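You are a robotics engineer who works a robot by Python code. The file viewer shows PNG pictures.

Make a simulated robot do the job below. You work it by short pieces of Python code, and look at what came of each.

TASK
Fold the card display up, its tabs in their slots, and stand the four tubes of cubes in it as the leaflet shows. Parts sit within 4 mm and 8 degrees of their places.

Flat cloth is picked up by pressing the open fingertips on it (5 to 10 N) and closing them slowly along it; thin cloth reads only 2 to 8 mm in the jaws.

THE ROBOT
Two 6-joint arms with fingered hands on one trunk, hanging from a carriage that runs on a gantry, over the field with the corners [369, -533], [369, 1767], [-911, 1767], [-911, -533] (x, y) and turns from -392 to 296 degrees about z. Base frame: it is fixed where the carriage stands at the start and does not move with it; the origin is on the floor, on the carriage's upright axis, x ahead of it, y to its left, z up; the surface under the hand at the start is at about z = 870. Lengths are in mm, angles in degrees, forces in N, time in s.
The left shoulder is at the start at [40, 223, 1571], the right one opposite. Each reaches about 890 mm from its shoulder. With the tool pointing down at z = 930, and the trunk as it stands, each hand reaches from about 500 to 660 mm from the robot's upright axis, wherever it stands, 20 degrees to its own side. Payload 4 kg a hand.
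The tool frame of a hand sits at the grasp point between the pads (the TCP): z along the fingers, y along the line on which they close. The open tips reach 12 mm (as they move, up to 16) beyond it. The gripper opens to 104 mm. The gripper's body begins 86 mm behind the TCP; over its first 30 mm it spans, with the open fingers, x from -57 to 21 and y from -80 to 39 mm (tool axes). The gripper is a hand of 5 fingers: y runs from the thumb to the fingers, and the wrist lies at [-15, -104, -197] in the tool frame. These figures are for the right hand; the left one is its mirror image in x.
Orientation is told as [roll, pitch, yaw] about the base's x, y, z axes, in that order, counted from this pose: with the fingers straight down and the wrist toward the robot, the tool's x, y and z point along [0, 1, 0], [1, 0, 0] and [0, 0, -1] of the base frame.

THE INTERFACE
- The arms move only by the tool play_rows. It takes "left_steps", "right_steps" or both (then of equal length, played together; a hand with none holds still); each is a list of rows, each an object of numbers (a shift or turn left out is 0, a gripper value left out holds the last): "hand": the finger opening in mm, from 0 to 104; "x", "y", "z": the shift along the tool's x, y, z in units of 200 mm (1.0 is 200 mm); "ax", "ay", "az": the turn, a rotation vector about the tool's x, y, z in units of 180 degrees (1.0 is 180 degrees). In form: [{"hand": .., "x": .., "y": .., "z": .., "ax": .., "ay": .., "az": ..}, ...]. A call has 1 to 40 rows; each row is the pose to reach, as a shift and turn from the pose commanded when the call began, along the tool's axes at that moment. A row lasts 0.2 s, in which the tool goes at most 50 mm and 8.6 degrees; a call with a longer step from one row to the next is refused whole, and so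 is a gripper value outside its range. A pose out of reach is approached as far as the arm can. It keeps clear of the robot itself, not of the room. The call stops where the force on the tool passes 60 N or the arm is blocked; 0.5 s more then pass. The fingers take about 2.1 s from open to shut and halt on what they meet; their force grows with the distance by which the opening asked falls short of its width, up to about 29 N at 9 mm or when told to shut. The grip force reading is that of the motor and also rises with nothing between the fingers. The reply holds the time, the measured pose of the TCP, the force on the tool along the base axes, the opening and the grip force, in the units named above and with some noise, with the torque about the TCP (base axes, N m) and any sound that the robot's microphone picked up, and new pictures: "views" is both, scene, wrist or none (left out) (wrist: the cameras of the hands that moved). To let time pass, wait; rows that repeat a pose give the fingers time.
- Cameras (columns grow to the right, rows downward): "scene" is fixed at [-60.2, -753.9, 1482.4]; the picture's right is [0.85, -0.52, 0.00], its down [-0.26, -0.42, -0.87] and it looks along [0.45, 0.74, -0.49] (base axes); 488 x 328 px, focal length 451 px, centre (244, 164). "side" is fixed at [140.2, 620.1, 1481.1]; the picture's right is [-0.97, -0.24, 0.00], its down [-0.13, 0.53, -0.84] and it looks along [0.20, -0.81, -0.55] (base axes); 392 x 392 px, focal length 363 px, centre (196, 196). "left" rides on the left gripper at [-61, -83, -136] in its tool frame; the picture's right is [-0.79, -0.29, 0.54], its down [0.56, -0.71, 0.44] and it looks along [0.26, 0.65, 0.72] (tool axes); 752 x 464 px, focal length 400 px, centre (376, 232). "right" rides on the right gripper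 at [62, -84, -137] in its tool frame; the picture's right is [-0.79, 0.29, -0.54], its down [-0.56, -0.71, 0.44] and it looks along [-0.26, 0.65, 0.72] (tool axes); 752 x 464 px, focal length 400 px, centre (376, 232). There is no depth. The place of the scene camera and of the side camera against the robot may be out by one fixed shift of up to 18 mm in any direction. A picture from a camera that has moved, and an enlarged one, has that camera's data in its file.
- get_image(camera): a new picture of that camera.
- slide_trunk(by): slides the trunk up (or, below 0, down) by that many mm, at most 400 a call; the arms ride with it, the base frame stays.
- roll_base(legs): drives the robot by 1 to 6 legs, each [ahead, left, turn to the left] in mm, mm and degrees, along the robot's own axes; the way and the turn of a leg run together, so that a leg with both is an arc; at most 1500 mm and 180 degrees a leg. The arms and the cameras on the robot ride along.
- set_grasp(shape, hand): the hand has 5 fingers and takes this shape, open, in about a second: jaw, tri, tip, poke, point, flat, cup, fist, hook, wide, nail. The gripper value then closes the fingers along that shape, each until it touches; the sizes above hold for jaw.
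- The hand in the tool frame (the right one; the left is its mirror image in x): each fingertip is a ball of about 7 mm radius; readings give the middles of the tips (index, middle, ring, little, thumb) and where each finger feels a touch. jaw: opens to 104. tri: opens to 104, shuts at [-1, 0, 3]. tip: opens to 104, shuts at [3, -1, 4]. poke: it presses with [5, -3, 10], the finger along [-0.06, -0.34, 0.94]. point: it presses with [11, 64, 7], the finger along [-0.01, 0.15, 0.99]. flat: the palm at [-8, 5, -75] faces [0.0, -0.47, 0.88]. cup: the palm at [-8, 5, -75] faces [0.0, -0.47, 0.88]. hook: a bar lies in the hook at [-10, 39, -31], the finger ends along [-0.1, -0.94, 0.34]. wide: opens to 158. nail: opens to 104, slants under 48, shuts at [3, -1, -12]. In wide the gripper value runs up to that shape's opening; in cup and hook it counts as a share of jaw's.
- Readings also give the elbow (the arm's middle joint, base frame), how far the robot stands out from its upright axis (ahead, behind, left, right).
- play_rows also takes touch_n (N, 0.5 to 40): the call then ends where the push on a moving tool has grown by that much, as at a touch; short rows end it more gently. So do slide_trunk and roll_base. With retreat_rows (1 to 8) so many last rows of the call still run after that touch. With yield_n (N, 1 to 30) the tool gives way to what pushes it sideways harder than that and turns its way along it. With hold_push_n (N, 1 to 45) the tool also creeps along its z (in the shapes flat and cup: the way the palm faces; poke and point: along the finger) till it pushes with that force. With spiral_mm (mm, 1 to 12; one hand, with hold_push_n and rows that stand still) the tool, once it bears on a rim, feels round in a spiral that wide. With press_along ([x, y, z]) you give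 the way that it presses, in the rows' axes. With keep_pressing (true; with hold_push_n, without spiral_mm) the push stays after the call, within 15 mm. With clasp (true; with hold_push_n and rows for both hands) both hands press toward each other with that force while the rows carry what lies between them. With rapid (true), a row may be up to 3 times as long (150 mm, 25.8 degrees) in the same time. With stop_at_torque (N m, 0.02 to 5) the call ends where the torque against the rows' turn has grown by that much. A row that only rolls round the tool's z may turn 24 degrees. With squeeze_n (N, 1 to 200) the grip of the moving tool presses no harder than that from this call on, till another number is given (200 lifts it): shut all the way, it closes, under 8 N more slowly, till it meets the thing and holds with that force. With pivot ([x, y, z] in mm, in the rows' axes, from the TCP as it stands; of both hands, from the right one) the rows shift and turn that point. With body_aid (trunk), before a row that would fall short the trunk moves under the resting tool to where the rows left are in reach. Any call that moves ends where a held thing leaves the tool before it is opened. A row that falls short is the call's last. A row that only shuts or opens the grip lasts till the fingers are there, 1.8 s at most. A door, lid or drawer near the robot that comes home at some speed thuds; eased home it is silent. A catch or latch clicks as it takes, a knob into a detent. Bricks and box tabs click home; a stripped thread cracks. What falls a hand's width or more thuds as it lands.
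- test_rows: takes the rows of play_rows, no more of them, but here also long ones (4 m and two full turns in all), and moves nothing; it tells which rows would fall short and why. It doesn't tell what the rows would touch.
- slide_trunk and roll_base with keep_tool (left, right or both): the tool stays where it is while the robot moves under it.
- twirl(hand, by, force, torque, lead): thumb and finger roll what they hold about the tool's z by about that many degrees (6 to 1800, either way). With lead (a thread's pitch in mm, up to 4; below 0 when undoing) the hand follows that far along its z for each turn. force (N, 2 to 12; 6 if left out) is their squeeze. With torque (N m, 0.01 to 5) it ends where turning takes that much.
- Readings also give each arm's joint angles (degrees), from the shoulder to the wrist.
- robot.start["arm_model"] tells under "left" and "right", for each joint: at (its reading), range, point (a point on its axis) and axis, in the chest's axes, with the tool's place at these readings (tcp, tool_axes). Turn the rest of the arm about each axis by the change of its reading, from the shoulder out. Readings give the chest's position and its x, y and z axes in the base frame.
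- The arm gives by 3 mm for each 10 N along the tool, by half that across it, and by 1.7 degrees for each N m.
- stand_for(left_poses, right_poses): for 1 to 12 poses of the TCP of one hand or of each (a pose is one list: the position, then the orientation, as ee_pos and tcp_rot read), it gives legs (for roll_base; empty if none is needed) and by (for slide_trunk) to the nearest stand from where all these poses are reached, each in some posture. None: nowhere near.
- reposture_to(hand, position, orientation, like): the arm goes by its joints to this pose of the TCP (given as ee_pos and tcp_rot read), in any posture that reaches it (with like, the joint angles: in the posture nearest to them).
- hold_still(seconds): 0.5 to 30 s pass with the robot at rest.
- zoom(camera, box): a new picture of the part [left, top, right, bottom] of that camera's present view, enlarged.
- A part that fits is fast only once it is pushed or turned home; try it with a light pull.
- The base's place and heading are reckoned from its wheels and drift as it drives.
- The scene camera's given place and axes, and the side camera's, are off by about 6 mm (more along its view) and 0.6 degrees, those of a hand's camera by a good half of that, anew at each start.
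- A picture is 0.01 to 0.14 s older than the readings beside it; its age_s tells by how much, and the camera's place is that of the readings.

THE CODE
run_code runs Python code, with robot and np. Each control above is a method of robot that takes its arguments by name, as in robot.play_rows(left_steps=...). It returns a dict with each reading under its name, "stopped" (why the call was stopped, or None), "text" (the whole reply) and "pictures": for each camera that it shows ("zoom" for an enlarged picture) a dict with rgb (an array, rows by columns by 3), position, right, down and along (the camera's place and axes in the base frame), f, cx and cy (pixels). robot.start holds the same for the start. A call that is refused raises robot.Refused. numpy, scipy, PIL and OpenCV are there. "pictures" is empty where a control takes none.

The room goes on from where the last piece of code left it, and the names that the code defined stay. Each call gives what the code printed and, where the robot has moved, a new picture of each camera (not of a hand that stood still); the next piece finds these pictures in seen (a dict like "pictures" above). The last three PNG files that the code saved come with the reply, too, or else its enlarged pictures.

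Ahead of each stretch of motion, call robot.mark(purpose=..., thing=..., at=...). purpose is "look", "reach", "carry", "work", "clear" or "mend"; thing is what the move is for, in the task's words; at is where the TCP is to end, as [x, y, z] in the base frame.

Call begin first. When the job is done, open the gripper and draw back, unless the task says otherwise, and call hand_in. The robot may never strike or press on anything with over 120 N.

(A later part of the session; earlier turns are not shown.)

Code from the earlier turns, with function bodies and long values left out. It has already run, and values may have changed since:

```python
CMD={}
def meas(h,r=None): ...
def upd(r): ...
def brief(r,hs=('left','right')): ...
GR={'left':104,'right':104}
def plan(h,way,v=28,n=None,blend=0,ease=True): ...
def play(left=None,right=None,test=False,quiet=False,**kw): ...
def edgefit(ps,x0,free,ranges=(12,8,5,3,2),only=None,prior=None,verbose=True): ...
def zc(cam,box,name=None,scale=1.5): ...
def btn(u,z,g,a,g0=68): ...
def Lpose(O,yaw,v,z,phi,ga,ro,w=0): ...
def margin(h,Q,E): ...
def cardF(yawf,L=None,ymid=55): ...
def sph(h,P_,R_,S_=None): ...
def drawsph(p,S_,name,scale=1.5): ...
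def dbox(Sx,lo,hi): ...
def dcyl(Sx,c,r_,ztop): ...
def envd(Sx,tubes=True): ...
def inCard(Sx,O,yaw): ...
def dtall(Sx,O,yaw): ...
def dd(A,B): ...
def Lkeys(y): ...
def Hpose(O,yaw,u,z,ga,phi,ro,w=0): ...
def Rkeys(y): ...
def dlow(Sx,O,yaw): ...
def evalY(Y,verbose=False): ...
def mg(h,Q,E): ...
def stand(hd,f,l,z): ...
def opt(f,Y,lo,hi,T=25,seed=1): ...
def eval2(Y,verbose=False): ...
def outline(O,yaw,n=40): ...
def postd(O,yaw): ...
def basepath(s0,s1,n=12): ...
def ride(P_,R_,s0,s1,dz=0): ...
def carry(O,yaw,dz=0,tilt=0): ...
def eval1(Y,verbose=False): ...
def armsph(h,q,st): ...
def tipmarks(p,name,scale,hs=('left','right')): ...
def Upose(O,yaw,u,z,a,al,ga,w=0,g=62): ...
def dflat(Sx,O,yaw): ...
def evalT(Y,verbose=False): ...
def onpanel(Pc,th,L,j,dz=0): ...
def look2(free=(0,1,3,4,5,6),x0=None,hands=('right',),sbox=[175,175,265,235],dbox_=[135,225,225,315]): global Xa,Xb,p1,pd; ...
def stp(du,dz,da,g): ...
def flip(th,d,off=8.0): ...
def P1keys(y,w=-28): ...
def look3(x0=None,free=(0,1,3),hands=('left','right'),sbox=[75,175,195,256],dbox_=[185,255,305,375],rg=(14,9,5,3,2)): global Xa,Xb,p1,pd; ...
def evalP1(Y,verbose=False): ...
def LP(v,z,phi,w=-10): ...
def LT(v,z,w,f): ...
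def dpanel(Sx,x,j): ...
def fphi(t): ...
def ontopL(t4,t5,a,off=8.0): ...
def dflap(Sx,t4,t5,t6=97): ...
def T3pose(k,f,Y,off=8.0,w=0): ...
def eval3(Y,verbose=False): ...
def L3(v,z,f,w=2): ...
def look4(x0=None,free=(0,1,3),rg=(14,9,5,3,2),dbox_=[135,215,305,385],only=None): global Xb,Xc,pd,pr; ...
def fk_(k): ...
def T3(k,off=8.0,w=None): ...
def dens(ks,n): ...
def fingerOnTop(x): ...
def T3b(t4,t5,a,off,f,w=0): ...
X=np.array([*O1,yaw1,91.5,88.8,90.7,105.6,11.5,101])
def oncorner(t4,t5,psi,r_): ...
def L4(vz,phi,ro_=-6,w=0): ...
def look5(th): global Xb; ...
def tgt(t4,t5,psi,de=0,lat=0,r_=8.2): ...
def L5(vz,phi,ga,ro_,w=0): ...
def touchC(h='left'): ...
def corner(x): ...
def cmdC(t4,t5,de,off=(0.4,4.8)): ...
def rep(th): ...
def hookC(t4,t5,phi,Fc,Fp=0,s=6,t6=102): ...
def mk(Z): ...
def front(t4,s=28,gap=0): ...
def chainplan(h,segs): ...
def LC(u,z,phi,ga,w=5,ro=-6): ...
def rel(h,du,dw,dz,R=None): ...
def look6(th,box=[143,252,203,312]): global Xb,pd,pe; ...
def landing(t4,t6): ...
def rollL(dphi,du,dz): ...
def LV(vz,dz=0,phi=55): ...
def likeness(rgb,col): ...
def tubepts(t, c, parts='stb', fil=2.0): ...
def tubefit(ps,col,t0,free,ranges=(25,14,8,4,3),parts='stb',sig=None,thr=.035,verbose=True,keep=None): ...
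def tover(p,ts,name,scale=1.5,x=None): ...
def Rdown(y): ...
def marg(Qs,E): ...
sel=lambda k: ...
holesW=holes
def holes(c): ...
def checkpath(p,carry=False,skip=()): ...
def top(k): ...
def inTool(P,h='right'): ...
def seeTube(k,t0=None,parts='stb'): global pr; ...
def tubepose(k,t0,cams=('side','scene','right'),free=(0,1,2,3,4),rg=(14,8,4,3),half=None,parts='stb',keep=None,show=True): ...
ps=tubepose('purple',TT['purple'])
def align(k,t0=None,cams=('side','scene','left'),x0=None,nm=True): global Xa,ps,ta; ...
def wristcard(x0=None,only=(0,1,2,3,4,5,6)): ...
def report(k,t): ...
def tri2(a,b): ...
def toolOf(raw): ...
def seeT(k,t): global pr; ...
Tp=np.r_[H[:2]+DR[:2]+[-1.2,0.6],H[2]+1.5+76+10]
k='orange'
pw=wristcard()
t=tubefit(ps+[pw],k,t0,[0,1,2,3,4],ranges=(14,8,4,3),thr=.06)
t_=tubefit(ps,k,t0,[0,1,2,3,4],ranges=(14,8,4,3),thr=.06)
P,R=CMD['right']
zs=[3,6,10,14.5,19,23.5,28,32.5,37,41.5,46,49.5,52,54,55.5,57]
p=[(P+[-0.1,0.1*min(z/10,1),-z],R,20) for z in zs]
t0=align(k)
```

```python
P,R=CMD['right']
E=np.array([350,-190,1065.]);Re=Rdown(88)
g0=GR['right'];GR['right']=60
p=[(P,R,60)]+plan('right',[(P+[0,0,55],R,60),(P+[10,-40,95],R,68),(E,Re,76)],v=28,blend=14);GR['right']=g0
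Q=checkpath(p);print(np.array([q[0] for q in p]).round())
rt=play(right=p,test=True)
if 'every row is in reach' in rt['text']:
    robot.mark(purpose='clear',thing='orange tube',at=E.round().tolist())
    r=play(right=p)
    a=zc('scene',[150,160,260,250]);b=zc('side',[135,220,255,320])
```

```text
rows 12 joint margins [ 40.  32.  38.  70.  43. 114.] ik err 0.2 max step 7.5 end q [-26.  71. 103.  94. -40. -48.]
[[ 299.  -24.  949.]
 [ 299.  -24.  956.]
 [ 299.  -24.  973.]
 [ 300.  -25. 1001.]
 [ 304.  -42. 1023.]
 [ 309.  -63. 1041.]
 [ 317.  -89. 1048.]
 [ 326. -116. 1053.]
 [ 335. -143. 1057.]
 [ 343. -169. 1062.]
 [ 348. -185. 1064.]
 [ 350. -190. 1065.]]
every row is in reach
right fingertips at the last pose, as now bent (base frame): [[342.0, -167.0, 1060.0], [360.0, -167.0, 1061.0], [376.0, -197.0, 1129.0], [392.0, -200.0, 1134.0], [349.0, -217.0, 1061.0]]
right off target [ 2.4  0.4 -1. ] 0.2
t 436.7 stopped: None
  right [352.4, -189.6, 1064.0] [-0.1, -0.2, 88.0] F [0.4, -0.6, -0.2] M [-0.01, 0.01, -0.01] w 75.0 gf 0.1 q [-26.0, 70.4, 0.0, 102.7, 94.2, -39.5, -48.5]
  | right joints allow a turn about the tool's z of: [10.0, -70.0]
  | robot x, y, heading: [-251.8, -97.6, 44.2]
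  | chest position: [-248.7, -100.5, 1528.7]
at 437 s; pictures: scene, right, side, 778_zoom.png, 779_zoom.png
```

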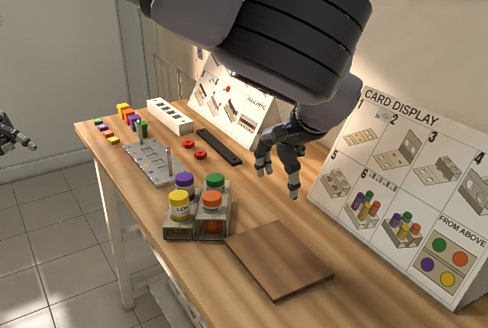

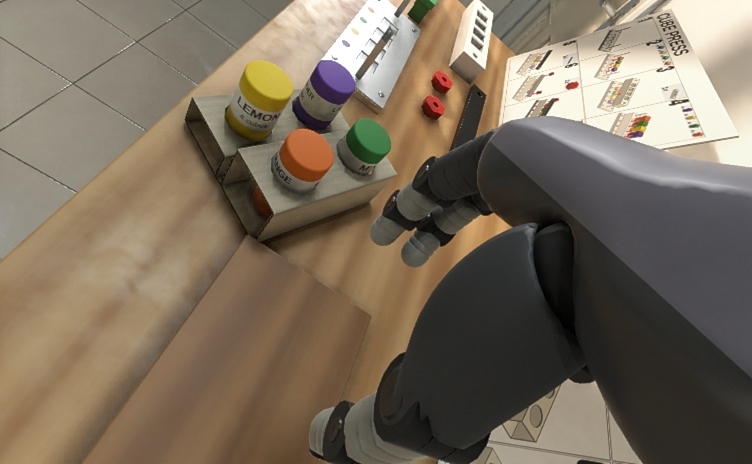

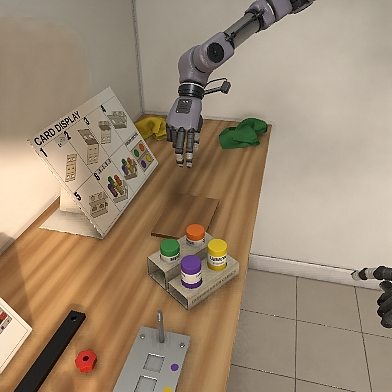

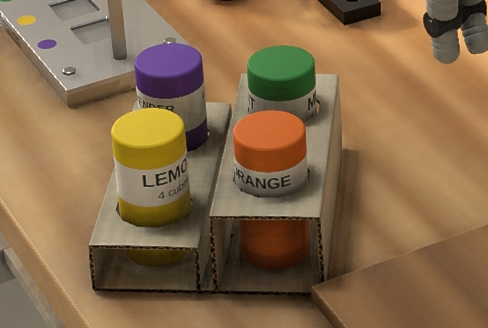

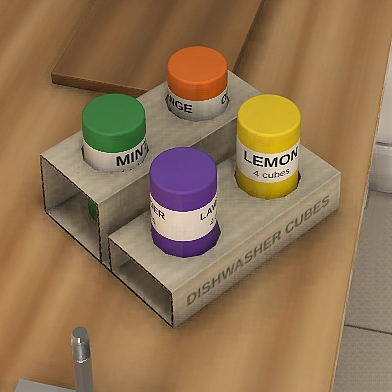

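```python
pa=zc('scene',[150,160,260,250]);pb=zc('side',[135,220,255,320])
xf=edgefit([pa,pb],X,[0,1,3,4,5,6,7,8,9],ranges=(6,4,3,2))
print('before',np.round(X,1))
Hh=holesW(xf)
for kk in ['purple','yellow','green','orange']:
    t0=np.r_[Hh[kk][:2],873.2,0,0,21.3,88.1]
    tt=tubefit([pa,pb],kk,t0,[0,1,2],ranges=(6,4,3),parts='t',verbose=False)
    print(kk,'top off hole centre',(tt[:2]-Hh[kk][:2]).round(1),'bottom z',tt[2].round(1))
zc('scene',[340,165,488,310]);zc('scene',[158,205,238,248]);zc('side',[140,250,205,315]);
```

```text
fit [345.0, -11.7, 871.3, 145.9, 90.7, 89.8, 89.2, 93.6, 86.5, 91.5] n 726 inl 603
before [346.  -12.3 871.3 146.   91.7  89.   89.5  91.4  88.2  91.6]
purple top off hole centre [0.6 0.2] bottom z 873.2
yellow top off hole centre [ 0.7 -0.1] bottom z 873.6
green top off hole centre [-0.4  0. ] bottom z 873.0
orange top off hole centre [ 0.5 -0.4] bottom z 873.5
at 437 s; pictures: 783_zoom.png, 784_zoom.png, 785_zoom.png
```

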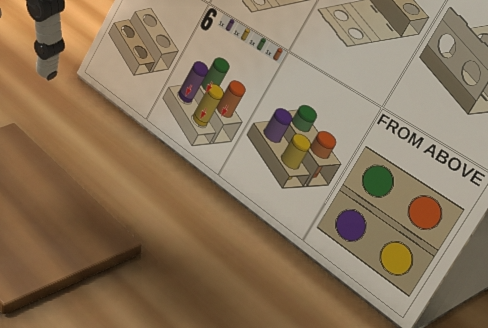

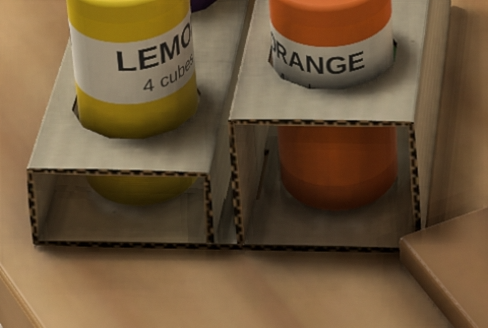

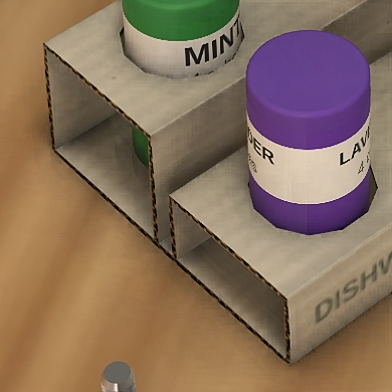

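```python
robot.mark(purpose='clear',thing='card display',at=meas('left')[0].round().tolist())
r=upd(robot.set_grasp(shape='jaw',hand='left'));brief(r,('left','right'))
pa=zc('scene',[150,160,260,250]);pb=zc('side',[135,220,255,320])
xf=edgefit([pa,pb],X,[0,1,3,4,5,6,7,8,9],ranges=(6,4,3,2))
print({kk:v.round(1) for kk,v in holesW(xf).items()})
```

```text
t 437.6 stopped: None
  left [-42.6, 202.1, 1043.2] [-3.7, -30.8, -30.4] F [-0.1, -0.1, -0.4] M [-0.02, 0.01, -0.01] w 98.1 gf 0.0 q [-8.9, 2.9, 0.0, 109.8, 68.4, -82.4, -71.7]
  right [352.4, -189.3, 1064.1] [-0.1, -0.2, 88.0] F [-0.5, -0.5, -1.0] M [0.02, 0.0, 0.04] w 75.0 gf 0.0 q [-25.8, 70.3, 0.0, 102.7, 94.0, -39.7, -48.5]
  | robot x, y, heading: [-251.8, -97.6, 44.2]
  | chest position: [-248.7, -100.5, 1528.7]
fit [344.9, -11.7, 871.3, 145.9, 90.6, 89.9, 89.2, 93.6, 86.4, 91.5] n 726 inl 602
{'purple': array([280.6,  78.1, 903.1]), 'yellow': array([237.7,  14.8, 903.1]), 'green': array([340.2,  37.7, 926.1]), 'orange': array([297.3, -25.6, 926.1])}
at 438 s; pictures: scene, left, side, 787_zoom.png, 788_zoom.png
```

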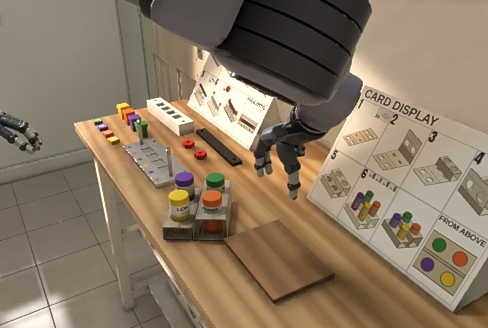

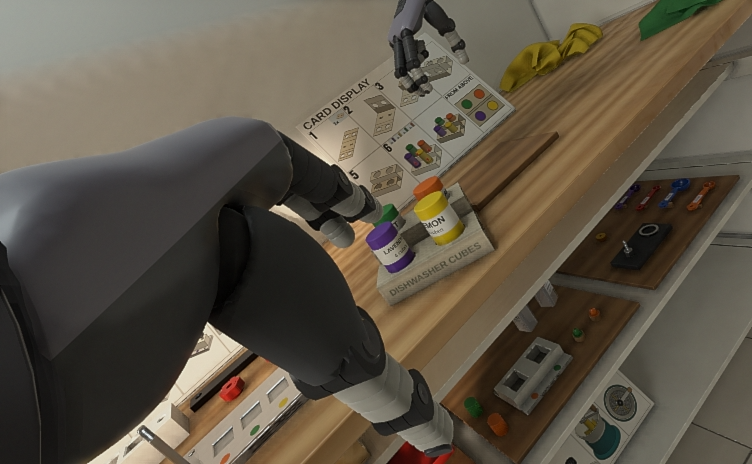

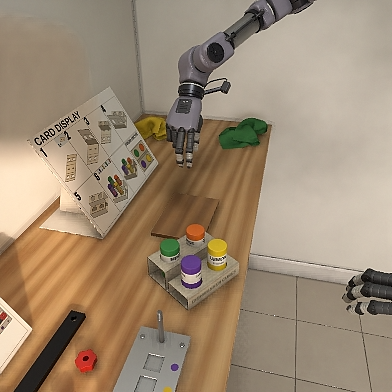

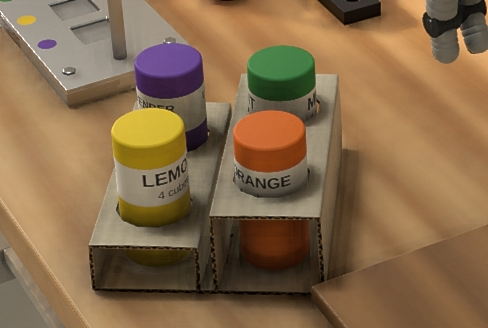

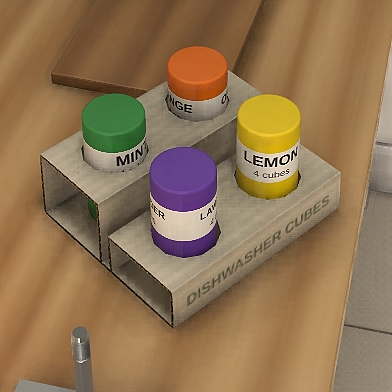

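Request:
hand_in()

```text
Handed in.
```

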